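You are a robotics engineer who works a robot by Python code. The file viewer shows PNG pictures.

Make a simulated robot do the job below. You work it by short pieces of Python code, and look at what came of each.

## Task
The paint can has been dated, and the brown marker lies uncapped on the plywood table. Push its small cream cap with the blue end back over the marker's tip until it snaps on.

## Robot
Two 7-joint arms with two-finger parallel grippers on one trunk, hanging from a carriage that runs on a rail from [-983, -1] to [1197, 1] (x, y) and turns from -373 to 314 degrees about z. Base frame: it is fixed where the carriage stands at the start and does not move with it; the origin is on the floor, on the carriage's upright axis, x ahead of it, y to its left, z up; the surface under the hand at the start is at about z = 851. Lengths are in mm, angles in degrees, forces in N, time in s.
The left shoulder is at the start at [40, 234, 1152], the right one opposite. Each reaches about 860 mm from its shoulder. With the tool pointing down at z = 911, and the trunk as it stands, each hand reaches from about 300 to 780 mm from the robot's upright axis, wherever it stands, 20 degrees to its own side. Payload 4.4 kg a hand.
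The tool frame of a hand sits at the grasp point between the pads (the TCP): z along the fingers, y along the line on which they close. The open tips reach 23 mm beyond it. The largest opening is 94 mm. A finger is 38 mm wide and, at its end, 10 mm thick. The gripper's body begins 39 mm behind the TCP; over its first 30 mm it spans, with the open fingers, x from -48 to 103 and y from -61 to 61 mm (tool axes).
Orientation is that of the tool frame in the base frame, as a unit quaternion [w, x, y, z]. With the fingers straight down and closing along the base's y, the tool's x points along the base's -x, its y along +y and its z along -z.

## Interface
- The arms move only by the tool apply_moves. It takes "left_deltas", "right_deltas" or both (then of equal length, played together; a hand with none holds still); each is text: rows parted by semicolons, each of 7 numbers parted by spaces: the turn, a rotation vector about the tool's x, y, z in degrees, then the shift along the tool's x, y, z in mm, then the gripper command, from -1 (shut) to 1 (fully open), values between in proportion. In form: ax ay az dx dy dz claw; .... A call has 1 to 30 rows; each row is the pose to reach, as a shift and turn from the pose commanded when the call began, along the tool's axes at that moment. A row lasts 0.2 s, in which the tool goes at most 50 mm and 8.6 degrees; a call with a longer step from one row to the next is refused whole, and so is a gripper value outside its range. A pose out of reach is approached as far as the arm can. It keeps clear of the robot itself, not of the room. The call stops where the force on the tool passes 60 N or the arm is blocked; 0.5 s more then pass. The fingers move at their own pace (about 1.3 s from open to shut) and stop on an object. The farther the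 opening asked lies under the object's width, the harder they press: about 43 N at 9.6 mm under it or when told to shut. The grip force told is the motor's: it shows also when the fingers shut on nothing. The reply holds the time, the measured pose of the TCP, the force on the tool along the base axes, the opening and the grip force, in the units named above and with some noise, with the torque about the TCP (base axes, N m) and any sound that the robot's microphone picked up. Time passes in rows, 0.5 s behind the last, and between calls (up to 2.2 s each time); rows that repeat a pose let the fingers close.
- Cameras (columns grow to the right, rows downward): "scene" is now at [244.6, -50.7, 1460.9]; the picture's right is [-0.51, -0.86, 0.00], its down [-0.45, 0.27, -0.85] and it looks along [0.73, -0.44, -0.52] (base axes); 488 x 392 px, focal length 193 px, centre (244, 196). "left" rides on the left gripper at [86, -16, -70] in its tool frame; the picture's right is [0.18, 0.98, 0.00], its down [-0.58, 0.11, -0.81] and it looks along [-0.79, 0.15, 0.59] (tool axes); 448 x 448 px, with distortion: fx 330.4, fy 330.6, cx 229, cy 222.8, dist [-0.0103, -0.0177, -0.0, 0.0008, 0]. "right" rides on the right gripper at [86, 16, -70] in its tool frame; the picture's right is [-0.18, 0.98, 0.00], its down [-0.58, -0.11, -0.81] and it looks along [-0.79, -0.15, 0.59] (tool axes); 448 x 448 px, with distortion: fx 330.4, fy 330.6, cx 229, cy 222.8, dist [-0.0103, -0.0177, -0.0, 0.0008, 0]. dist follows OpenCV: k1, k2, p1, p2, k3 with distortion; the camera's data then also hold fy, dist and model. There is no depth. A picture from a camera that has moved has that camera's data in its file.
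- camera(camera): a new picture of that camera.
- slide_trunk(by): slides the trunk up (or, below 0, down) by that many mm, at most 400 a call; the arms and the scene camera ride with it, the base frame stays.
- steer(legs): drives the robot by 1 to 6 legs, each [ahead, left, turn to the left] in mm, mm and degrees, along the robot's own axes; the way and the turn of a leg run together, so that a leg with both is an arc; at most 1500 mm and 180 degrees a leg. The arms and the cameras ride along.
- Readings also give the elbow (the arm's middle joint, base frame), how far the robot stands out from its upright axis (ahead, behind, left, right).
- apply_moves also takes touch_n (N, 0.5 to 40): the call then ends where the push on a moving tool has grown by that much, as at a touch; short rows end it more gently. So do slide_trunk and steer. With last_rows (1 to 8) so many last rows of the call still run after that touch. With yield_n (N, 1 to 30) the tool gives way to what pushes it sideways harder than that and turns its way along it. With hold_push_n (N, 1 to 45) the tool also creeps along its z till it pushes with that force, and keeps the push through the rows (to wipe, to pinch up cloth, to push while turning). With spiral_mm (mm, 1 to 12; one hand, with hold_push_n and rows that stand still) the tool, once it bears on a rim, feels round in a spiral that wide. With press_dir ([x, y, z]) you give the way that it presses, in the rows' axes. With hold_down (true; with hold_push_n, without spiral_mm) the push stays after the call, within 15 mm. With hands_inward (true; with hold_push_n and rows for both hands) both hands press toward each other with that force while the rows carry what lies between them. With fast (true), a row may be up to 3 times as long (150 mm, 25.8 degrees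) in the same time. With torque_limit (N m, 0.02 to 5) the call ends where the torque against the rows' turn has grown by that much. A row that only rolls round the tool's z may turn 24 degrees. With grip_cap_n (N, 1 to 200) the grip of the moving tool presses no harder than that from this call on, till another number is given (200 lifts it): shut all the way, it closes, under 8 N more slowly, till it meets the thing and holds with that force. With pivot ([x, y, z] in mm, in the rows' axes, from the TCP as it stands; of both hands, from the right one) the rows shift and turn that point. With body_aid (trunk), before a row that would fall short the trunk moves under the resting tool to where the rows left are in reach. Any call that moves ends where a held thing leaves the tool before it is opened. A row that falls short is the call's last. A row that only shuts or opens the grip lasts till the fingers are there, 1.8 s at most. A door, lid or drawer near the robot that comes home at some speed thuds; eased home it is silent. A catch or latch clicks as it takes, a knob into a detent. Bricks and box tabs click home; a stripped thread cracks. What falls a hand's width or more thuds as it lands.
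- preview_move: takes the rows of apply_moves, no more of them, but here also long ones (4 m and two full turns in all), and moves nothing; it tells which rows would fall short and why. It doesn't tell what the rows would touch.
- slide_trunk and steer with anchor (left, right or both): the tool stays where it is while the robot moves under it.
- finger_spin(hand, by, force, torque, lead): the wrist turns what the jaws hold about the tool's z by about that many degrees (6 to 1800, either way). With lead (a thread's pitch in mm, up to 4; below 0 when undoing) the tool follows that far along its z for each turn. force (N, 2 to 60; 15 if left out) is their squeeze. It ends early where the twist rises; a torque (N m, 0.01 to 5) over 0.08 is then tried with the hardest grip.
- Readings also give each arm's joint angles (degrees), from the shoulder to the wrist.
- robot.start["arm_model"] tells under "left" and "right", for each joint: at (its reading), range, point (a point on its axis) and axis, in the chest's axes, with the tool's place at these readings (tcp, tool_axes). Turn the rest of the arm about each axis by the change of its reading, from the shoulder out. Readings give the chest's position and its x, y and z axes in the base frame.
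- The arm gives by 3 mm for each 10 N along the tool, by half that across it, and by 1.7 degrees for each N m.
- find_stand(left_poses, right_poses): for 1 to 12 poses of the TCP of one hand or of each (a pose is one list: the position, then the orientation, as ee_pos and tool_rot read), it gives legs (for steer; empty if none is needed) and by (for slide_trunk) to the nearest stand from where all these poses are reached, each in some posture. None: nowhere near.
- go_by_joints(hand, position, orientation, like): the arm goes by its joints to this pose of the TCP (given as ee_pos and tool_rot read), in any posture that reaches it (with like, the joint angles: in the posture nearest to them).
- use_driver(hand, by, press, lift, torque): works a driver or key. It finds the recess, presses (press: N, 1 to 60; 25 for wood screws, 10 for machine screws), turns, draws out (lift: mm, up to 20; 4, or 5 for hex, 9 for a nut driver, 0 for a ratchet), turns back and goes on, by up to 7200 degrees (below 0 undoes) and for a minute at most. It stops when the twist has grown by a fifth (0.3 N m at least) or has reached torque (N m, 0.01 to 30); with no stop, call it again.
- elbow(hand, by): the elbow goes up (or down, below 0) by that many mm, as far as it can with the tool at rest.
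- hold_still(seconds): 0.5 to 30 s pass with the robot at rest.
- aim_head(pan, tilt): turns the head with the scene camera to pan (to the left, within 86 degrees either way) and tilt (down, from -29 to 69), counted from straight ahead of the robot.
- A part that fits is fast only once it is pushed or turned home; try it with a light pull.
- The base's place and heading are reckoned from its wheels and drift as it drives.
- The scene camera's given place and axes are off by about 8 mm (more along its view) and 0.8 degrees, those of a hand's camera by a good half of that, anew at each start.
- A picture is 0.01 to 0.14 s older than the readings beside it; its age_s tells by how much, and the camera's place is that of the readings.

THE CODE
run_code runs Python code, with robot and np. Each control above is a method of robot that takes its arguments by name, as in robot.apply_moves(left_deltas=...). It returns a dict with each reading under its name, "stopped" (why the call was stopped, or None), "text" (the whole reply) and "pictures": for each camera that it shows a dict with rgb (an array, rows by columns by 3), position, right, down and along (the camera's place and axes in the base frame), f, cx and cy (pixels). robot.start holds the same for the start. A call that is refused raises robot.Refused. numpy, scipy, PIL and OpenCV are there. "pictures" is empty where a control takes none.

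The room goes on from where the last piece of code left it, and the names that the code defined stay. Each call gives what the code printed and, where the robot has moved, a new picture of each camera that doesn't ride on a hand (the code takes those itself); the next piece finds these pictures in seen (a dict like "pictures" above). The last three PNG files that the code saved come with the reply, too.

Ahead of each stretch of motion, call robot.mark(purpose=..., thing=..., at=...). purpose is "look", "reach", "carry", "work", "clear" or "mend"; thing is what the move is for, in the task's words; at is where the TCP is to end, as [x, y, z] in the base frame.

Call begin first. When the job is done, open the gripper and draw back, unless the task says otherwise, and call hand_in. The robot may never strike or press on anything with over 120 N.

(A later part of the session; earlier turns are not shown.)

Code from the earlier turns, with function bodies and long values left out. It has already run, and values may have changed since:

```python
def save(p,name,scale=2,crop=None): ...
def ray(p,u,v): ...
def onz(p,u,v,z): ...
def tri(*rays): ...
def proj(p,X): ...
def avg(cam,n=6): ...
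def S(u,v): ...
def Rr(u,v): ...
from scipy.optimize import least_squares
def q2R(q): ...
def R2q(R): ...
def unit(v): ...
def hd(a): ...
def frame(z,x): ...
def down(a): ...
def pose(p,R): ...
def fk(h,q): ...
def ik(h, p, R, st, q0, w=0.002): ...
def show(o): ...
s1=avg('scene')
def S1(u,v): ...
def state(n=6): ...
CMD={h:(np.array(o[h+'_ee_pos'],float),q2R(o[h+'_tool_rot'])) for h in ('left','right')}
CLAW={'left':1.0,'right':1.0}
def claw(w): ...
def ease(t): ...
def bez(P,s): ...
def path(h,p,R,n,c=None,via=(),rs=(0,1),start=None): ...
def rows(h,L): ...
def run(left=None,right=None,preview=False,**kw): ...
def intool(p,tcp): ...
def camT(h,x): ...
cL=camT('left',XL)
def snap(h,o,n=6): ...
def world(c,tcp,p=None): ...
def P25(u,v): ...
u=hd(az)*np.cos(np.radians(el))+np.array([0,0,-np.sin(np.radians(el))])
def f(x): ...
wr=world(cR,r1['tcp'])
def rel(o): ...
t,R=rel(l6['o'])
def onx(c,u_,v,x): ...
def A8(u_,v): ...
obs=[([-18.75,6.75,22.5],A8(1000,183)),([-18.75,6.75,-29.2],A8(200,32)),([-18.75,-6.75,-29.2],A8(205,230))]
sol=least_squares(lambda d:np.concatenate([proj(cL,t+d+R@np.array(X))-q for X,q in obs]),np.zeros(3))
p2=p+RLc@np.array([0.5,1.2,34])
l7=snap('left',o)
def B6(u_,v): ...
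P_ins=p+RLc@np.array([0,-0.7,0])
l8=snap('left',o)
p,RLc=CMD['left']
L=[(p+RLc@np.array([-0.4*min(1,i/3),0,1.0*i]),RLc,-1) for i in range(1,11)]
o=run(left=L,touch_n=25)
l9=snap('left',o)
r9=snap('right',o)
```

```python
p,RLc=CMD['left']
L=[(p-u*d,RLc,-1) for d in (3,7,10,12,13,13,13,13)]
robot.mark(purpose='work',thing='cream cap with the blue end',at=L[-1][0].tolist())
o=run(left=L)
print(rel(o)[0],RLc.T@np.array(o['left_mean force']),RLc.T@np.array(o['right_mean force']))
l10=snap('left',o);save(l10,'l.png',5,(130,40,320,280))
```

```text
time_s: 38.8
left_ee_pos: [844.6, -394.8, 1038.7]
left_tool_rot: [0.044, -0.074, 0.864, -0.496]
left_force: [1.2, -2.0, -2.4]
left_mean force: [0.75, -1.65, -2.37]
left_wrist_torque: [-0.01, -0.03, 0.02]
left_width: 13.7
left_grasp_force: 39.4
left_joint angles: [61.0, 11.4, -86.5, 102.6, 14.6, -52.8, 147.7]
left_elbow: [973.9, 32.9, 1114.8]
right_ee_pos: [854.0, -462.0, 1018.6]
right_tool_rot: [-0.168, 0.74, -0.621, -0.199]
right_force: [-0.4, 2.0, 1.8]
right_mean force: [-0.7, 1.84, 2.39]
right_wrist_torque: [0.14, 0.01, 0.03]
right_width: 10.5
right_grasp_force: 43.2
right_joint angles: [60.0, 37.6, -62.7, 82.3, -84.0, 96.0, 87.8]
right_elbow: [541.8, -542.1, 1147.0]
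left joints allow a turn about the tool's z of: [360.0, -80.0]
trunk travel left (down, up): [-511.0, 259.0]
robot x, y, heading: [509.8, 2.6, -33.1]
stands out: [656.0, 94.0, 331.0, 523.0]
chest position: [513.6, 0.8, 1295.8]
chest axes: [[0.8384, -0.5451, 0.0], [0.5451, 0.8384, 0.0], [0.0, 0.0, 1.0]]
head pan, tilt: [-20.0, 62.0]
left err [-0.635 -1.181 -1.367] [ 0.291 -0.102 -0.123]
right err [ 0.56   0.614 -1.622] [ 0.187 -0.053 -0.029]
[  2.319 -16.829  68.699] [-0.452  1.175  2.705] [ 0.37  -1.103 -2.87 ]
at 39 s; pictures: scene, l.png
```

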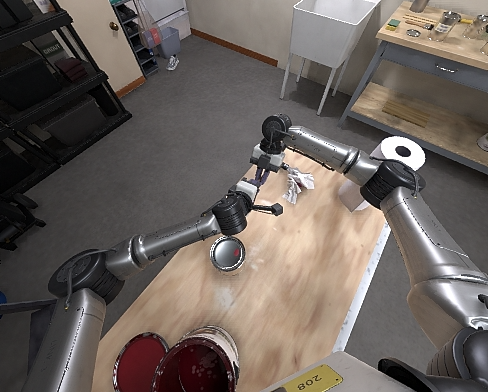

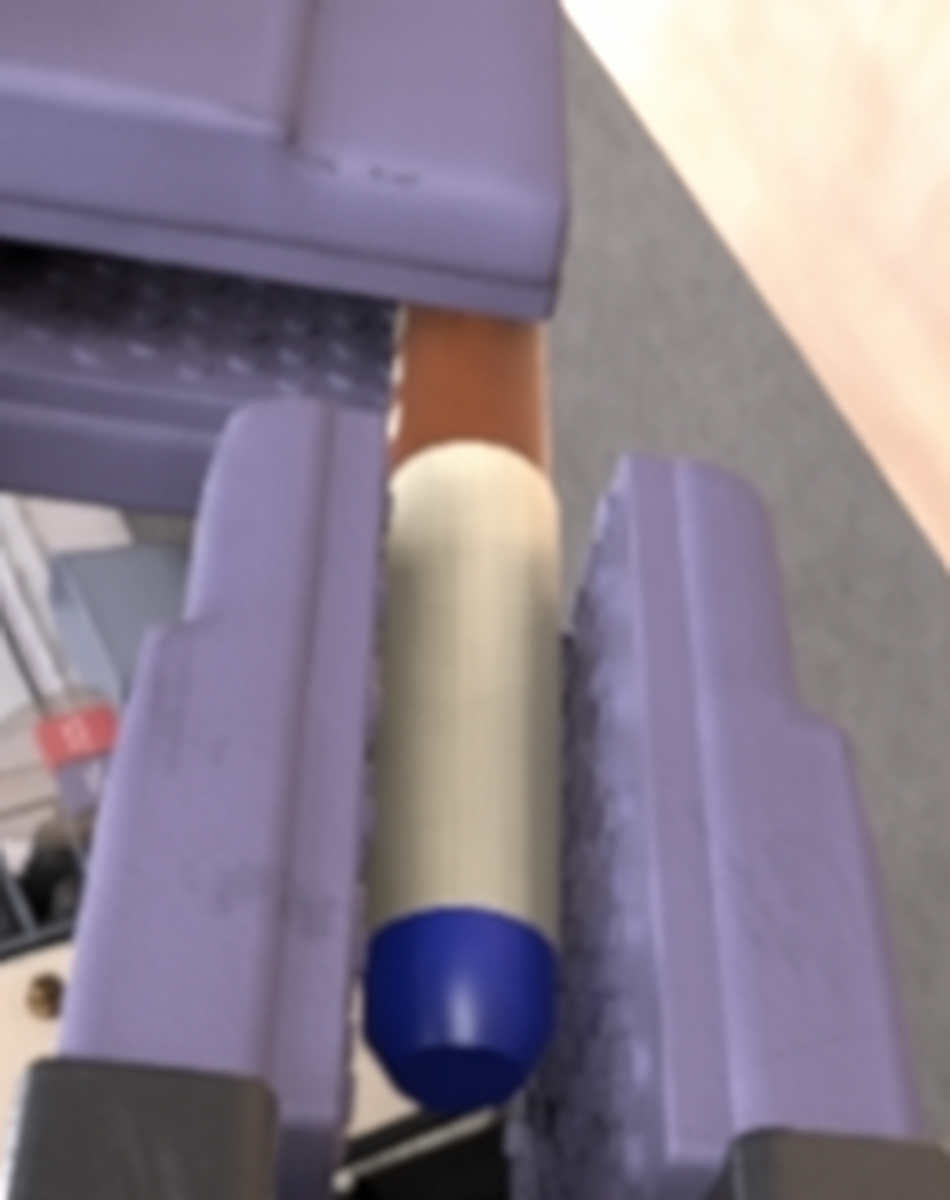

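```python
p,RLc=CMD['left'];p1=p+u*1.5
pe=p1-u*100
CLAW['left']=claw(46)
L=[(p1,RLc,claw(46)),(p1,RLc,claw(46)),(p1,RLc,claw(46))]+path('left',pe,RLc,7,start=(p1,RLc))
robot.mark(purpose='clear',thing='cream cap with the blue end',at=pe.tolist())
o=run(left=L)
l11=snap('left',o);save(l11,'l.png',2.5)
print('rag',[onz(wr,*P25(*q),z) for q in ((628,588),(592,665),(700,597)) for z in (861,875)])
```

```text
time_s: 41.3
left_ee_pos: [831.2, -309.5, 1088.5]
left_tool_rot: [0.044, -0.074, 0.864, -0.496]
left_force: [-0.2, -0.2, -0.5]
left_wrist_torque: [0.02, 0.01, 0.04]
left_width: 46.0
left_grasp_force: 0.1
left_joint angles: [62.6, 20.9, -85.0, 123.0, 16.2, -63.6, 150.1]
left_elbow: [1001.5, 88.9, 1130.7]
right_ee_pos: [853.1, -462.0, 1018.8]
right_tool_rot: [-0.166, 0.74, -0.621, -0.198]
right_force: [-0.1, 0.5, 0.0]
right_wrist_torque: [0.0, -0.05, -0.02]
right_width: 10.5
right_grasp_force: 43.2
right_joint angles: [60.0, 37.6, -62.8, 82.3, -84.3, 95.9, 87.9]
right_elbow: [541.6, -543.1, 1149.1]
left joints allow a turn about the tool's z of: [360.0, -80.0]
trunk travel left (down, up): [-511.0, 259.0]
robot x, y, heading: [509.8, 2.6, -33.1]
stands out: [656.0, 94.0, 402.0, 524.0]
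chest position: [513.6, 0.8, 1295.9]
chest axes: [[0.8384, -0.5451, 0.0], [0.5451, 0.8384, 0.0], [0.0, 0.0, 1.0]]
head pan, tilt: [-20.0, 62.0]
left err [ 0.778  0.112 -0.817] [ 0.291 -0.102 -0.123]
right err [-0.34   0.614 -1.422] [-0.054  0.004 -0.002]
rag [array([ 777.485, -519.699,  861.   ]), array([ 797.83 , -515.232,  875.   ]), array([ 729.267, -516.244,  861.   ]), array([ 754.512, -512.129,  875.   ]), array([ 775.495, -542.262,  861.   ]), array([ 796.043, -535.503,  875.   ])]
at 41 s; pictures: scene, l.png
```

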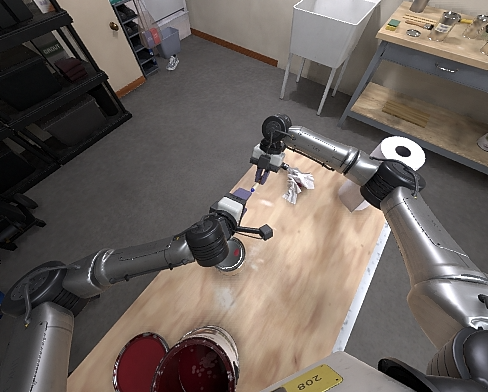

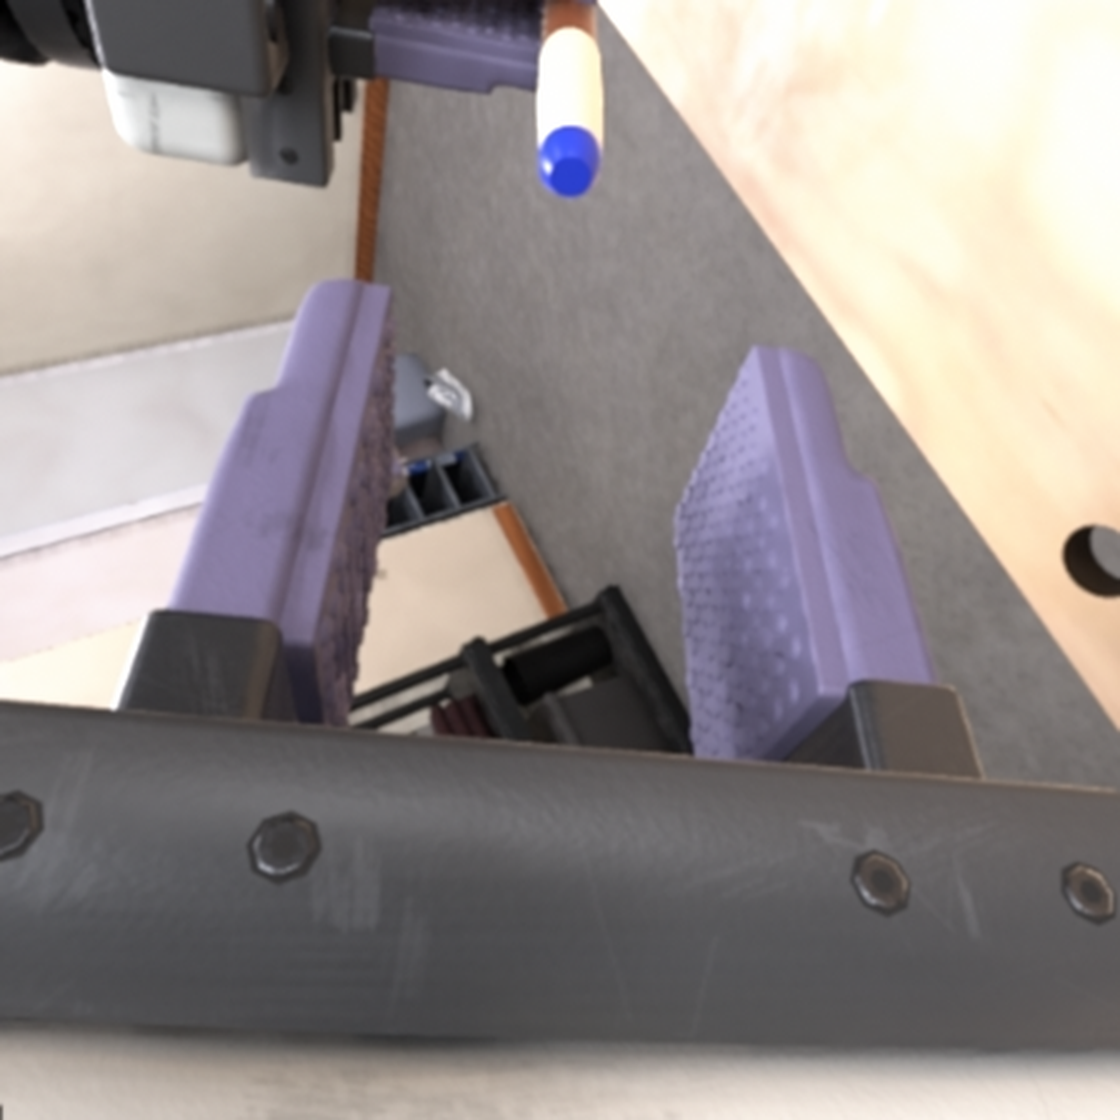

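```python
g=np.array([872,-470,890.]);Rg=down(9)
p0=CMD['right'][0]
Rp=path('right',g,Rg,20,via=[[868,-478,1000],g+[0,0,60]],rs=(0,0.88))
o_=run(right=Rp,preview=True)
if 'every row' in o_['text']:
    robot.mark(purpose='carry',thing='brown marker',at=[872,-470,884.5])
    o=run(right=Rp)
    if not o['stopped']:
        L=[(g-[0,0,1.0*i],Rg,-1) for i in range(1,9)]
        o=run(right=L,touch_n=2.5)
    r12=snap('right',o);save(r12,'r.png',2.5)
```

```text
every row is in reach
time_s: 45.5
left_ee_pos: [831.1, -309.4, 1088.6]
left_tool_rot: [0.044, -0.074, 0.864, -0.496]
left_force: [0.1, 0.6, -0.4]
left_wrist_torque: [0.02, 0.03, 0.01]
left_width: 46.0
left_grasp_force: 0.1
left_joint angles: [62.6, 20.8, -85.0, 123.0, 16.2, -63.7, 150.1]
left_elbow: [998.7, 87.2, 1129.5]
right_ee_pos: [872.5, -468.5, 889.3]
right_tool_rot: [-0.002, 0.997, 0.077, 0.001]
right_force: [0.1, -0.5, -0.4]
right_wrist_torque: [0.02, 0.02, 0.01]
right_width: 10.5
right_grasp_force: 42.7
right_joint angles: [58.6, 33.4, -79.7, 81.4, -114.7, 78.8, 6.2]
right_elbow: [556.7, -521.4, 1127.4]
right joints allow a turn about the tool's z of: [190.0, -180.0]
trunk travel left (down, up): [-511.0, 259.0]
robot x, y, heading: [509.8, 2.6, -33.1]
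stands out: [662.0, 94.0, 402.0, 492.0]
chest position: [513.7, 0.8, 1295.9]
chest axes: [[0.8384, -0.5451, 0.0], [0.5451, 0.8384, 0.0001], [0.0, -0.0001, 1.0]]
head pan, tilt: [-20.0, 62.0]
left err [ 0.678  0.212 -0.717] [ 0.291 -0.102 -0.123]
right err [ 0.5  1.5 -0.7] [ 0.237 -0.096 -0.167]
time_s: 47.5
left_ee_pos: [831.1, -309.5, 1088.6]
left_tool_rot: [0.044, -0.074, 0.864, -0.496]
left_force: [0.3, -0.7, 0.4]
left_wrist_torque: [-0.01, -0.02, -0.01]
left_width: 46.0
left_grasp_force: 0.2
left_joint angles: [62.6, 20.8, -85.0, 123.0, 16.2, -63.7, 150.1]
left_elbow: [1002.1, 88.1, 1130.3]
right_ee_pos: [871.8, -470.4, 885.4]
right_tool_rot: [0.0, 0.997, 0.081, 0.0]
right_force: [-0.2, 0.1, 0.7]
right_wrist_torque: [-0.02, 0.03, -0.01]
right_width: 10.5
right_grasp_force: 42.9
right_joint angles: [58.3, 33.3, -79.9, 80.9, -114.8, 78.4, 5.5]
right_elbow: [560.7, -521.9, 1125.8]
right joints allow a turn about the tool's z of: [190.0, -180.0]
trunk travel left (down, up): [-511.0, 259.0]
robot x, y, heading: [509.8, 2.6, -33.1]
stands out: [661.0, 94.0, 402.0, 491.0]
chest position: [513.7, 0.7, 1295.8]
chest axes: [[0.8384, -0.5451, 0.0001], [0.5451, 0.8384, 0.0], [0.0, 0.0, 1.0]]
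head pan, tilt: [-20.0, 62.0]
stopped in row 8 (right hand): the force on the tool changed by as much as was asked; the commanded pose now lies on the row's line, as far along as the tool got
left err [ 0.678  0.112 -0.717] [ 0.291 -0.102 -0.123]
right err [-0.2 -0.4  3.4] [0.    0.    0.289]
at 48 s; pictures: scene, r.png
```

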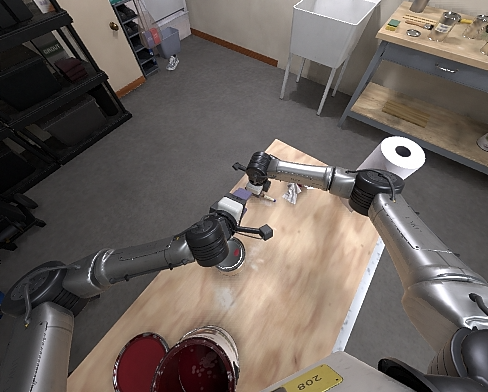

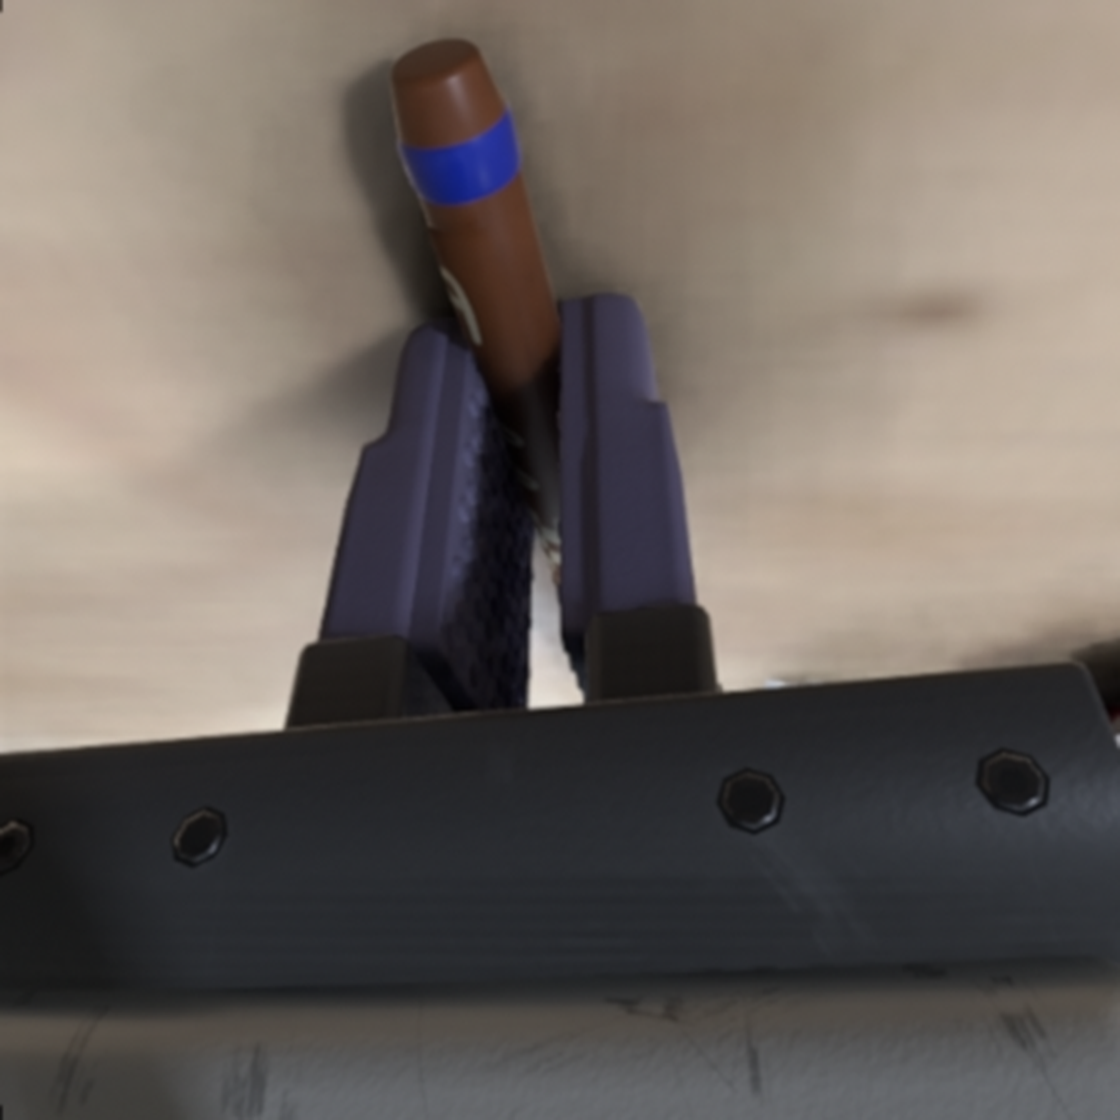

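```python
p=np.array([872,-470,885.4]);CMD['right']=(p,Rg)
pe=p+Rg@np.array([35,0,0])+[0,0,115]
robot.mark(purpose='clear',thing='brown marker',at=pe.tolist())
o=run(right=[(p,Rg,claw(w)) for w in (16,24,32)])
r13=snap('right',o);save(r13,'r.png',2.5)
```

```text
time_s: 49.3
left_ee_pos: [831.1, -309.4, 1088.6]
left_tool_rot: [0.044, -0.074, 0.864, -0.496]
left_force: [-0.2, -0.6, -0.6]
left_mean force: [0.31, 0.06, -0.01]
left_wrist_torque: [-0.01, -0.03, 0.01]
left_width: 46.0
left_grasp_force: 0.2
left_joint angles: [62.6, 20.8, -85.0, 123.0, 16.2, -63.7, 150.1]
left_elbow: [1003.7, 87.3, 1129.2]
right_ee_pos: [871.8, -470.4, 885.3]
right_tool_rot: [0.0, 0.997, 0.081, -0.001]
right_force: [0.5, 0.8, 0.2]
right_mean force: [-0.04, 0.01, 0.29]
right_wrist_torque: [0.0, -0.01, 0.0]
right_width: 32.7
right_grasp_force: 0.1
right_joint angles: [58.3, 33.2, -79.9, 80.8, -114.8, 78.4, 5.5]
right_elbow: [559.1, -521.7, 1128.3]
right joints allow a turn about the tool's z of: [190.0, -180.0]
trunk travel left (down, up): [-511.0, 259.0]
robot x, y, heading: [509.8, 2.6, -33.1]
stands out: [661.0, 94.0, 402.0, 491.0]
chest position: [513.6, 0.8, 1295.9]
chest axes: [[0.8384, -0.5451, 0.0], [0.5451, 0.8384, 0.0], [0.0, 0.0, 1.0]]
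head pan, tilt: [-20.0, 62.0]
left err [ 0.678  0.212 -0.717] [ 0.291 -0.102 -0.123]
right err [-0.2 -0.4 -0.1] [-0.009  0.114  0.289]
at 49 s; pictures: scene, r.png
```

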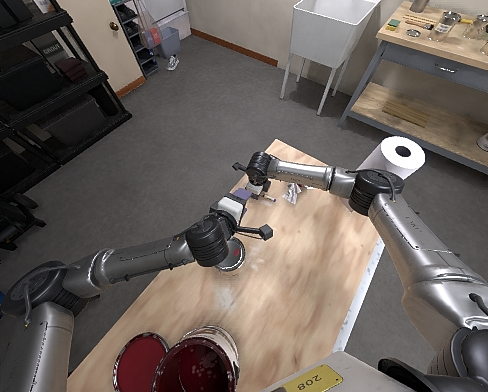

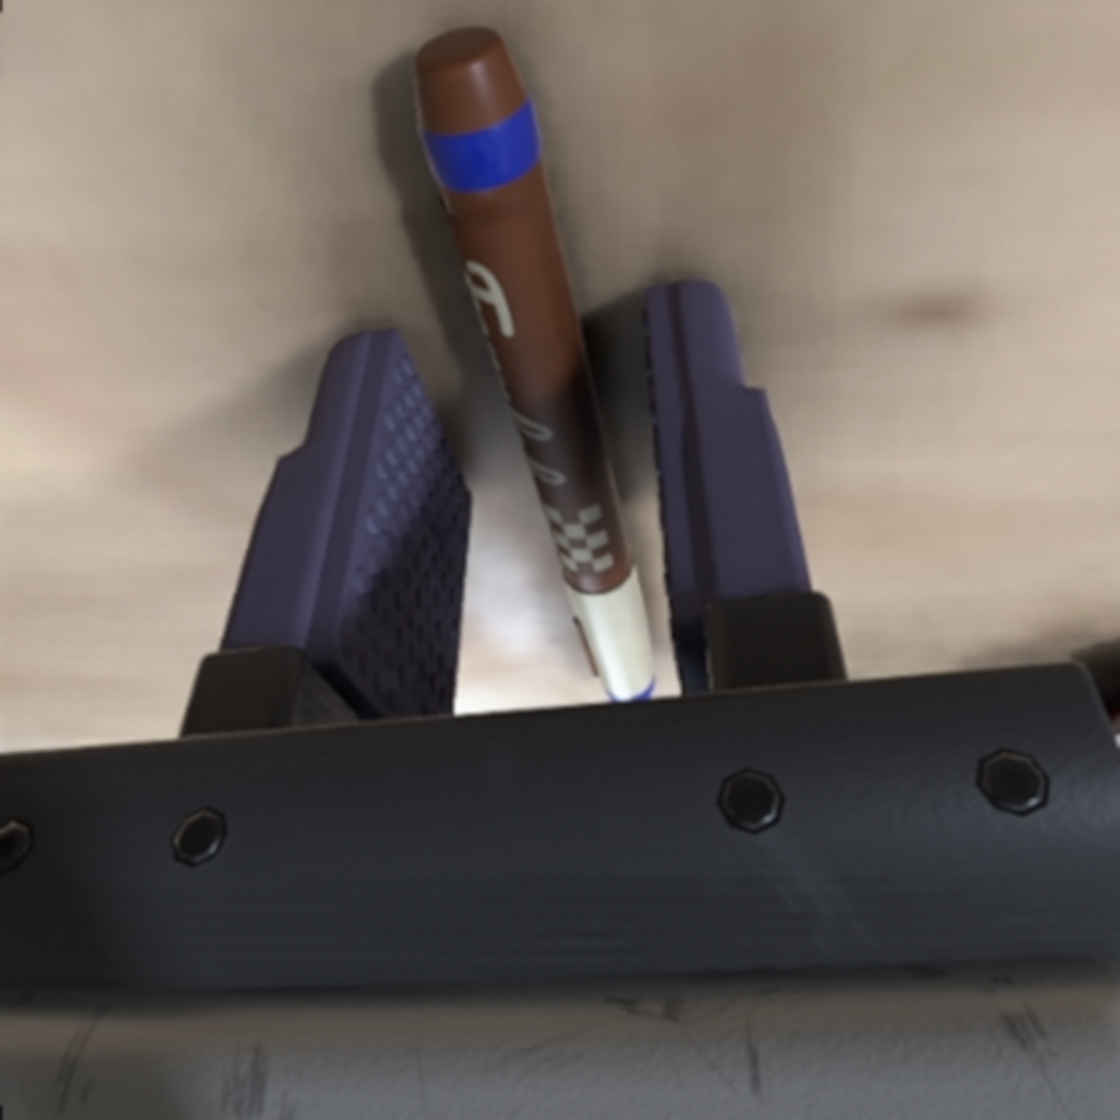

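```python
pe=p+np.array([35,-10,130])
robot.mark(purpose='clear',thing='brown marker',at=pe.tolist())
o=run(right=path('right',pe,Rg,8,c=claw(80),via=[p+[0,0,70]]))
r14=snap('right',o);save(r14,'r.png',2.5)
s2=avg('scene');both=dict(s2);both['rgb']=np.concatenate([s1['rgb'][120:392,100:440],s2['rgb'][120:392,100:440]],axis=1);save(both,'s.png',2.2)
```

```text
time_s: 51.3
left_ee_pos: [831.0, -309.4, 1088.6]
left_tool_rot: [0.044, -0.074, 0.864, -0.496]
left_force: [-0.8, 0.6, -0.3]
left_wrist_torque: [-0.05, -0.02, 0.03]
left_width: 46.0
left_grasp_force: 0.1
left_joint angles: [62.6, 20.8, -85.0, 123.0, 16.2, -63.7, 150.1]
left_elbow: [1000.7, 85.2, 1129.4]
right_ee_pos: [907.1, -479.5, 1015.2]
right_tool_rot: [0.001, 0.997, 0.079, 0.001]
right_force: [-0.1, -0.5, 0.6]
right_wrist_torque: [-0.03, -0.01, 0.01]
right_width: 80.0
right_grasp_force: 0.0
right_joint angles: [69.1, 32.7, -75.6, 83.2, -107.7, 90.5, 5.9]
right_elbow: [584.5, -539.3, 1181.8]
right joints allow a turn about the tool's z of: [170.0, -180.0]
trunk travel left (down, up): [-511.0, 259.0]
robot x, y, heading: [509.8, 2.6, -33.1]
stands out: [696.0, 94.0, 402.0, 490.0]
chest position: [513.6, 0.8, 1295.9]
chest axes: [[0.8384, -0.5451, 0.0], [0.5451, 0.8384, 0.0], [0.0, 0.0, 1.0]]
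head pan, tilt: [-20.0, 62.0]
left err [ 0.578  0.212 -0.717] [ 0.291 -0.102 -0.123]
right err [ 0.1  0.5 -0.2] [-0.105 -0.123  0.061]
at 51 s; pictures: scene, r.png, s.png
```

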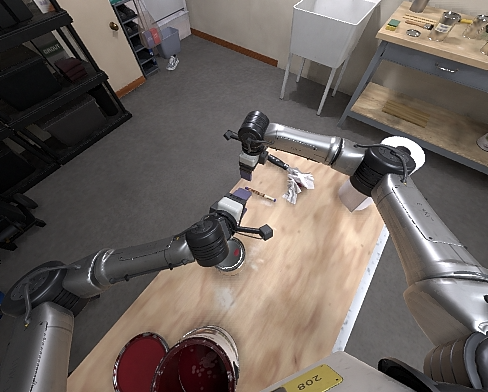

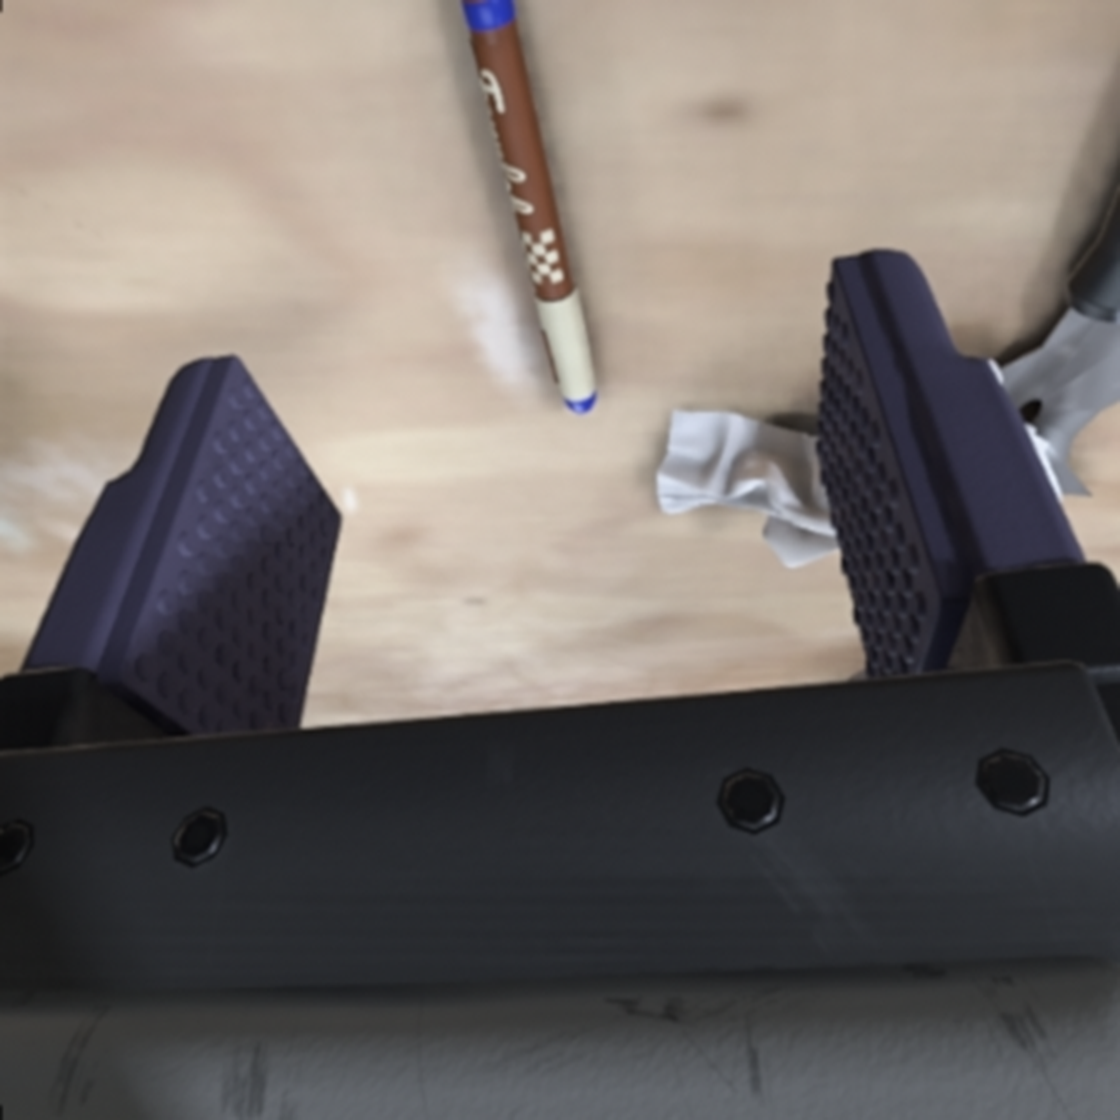

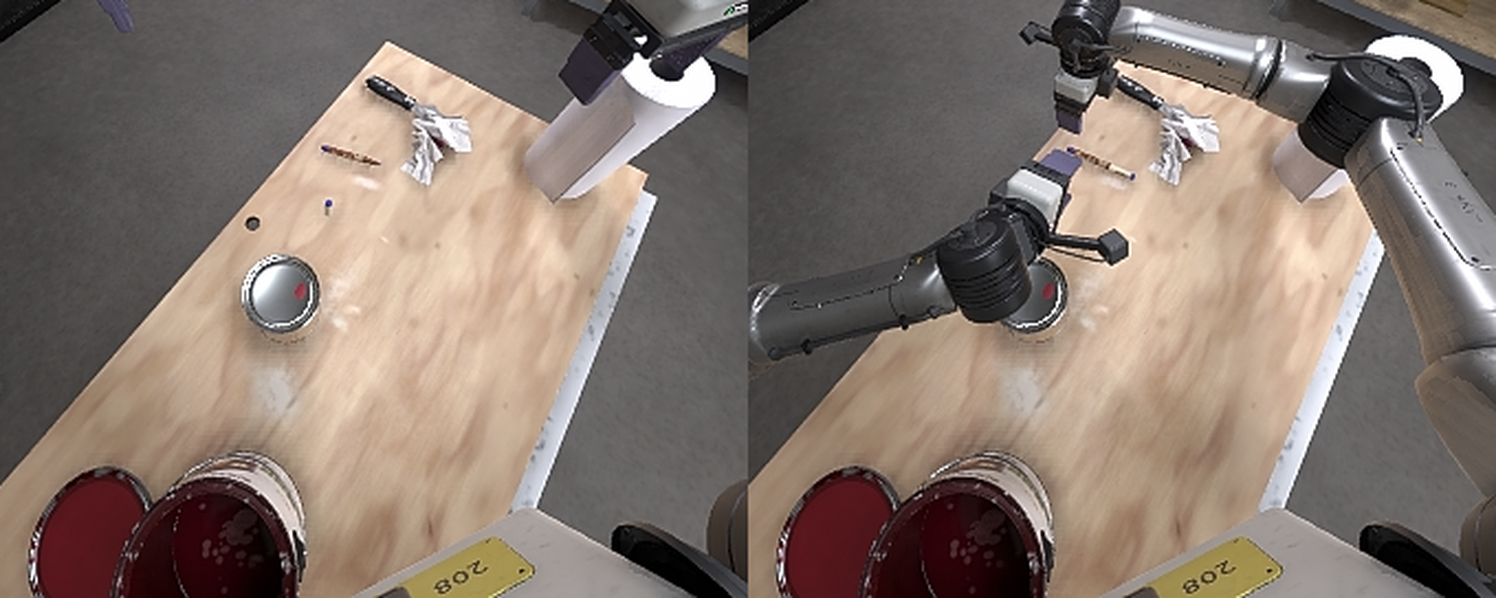

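Request:
hand_in()

```text
Handed in.
```

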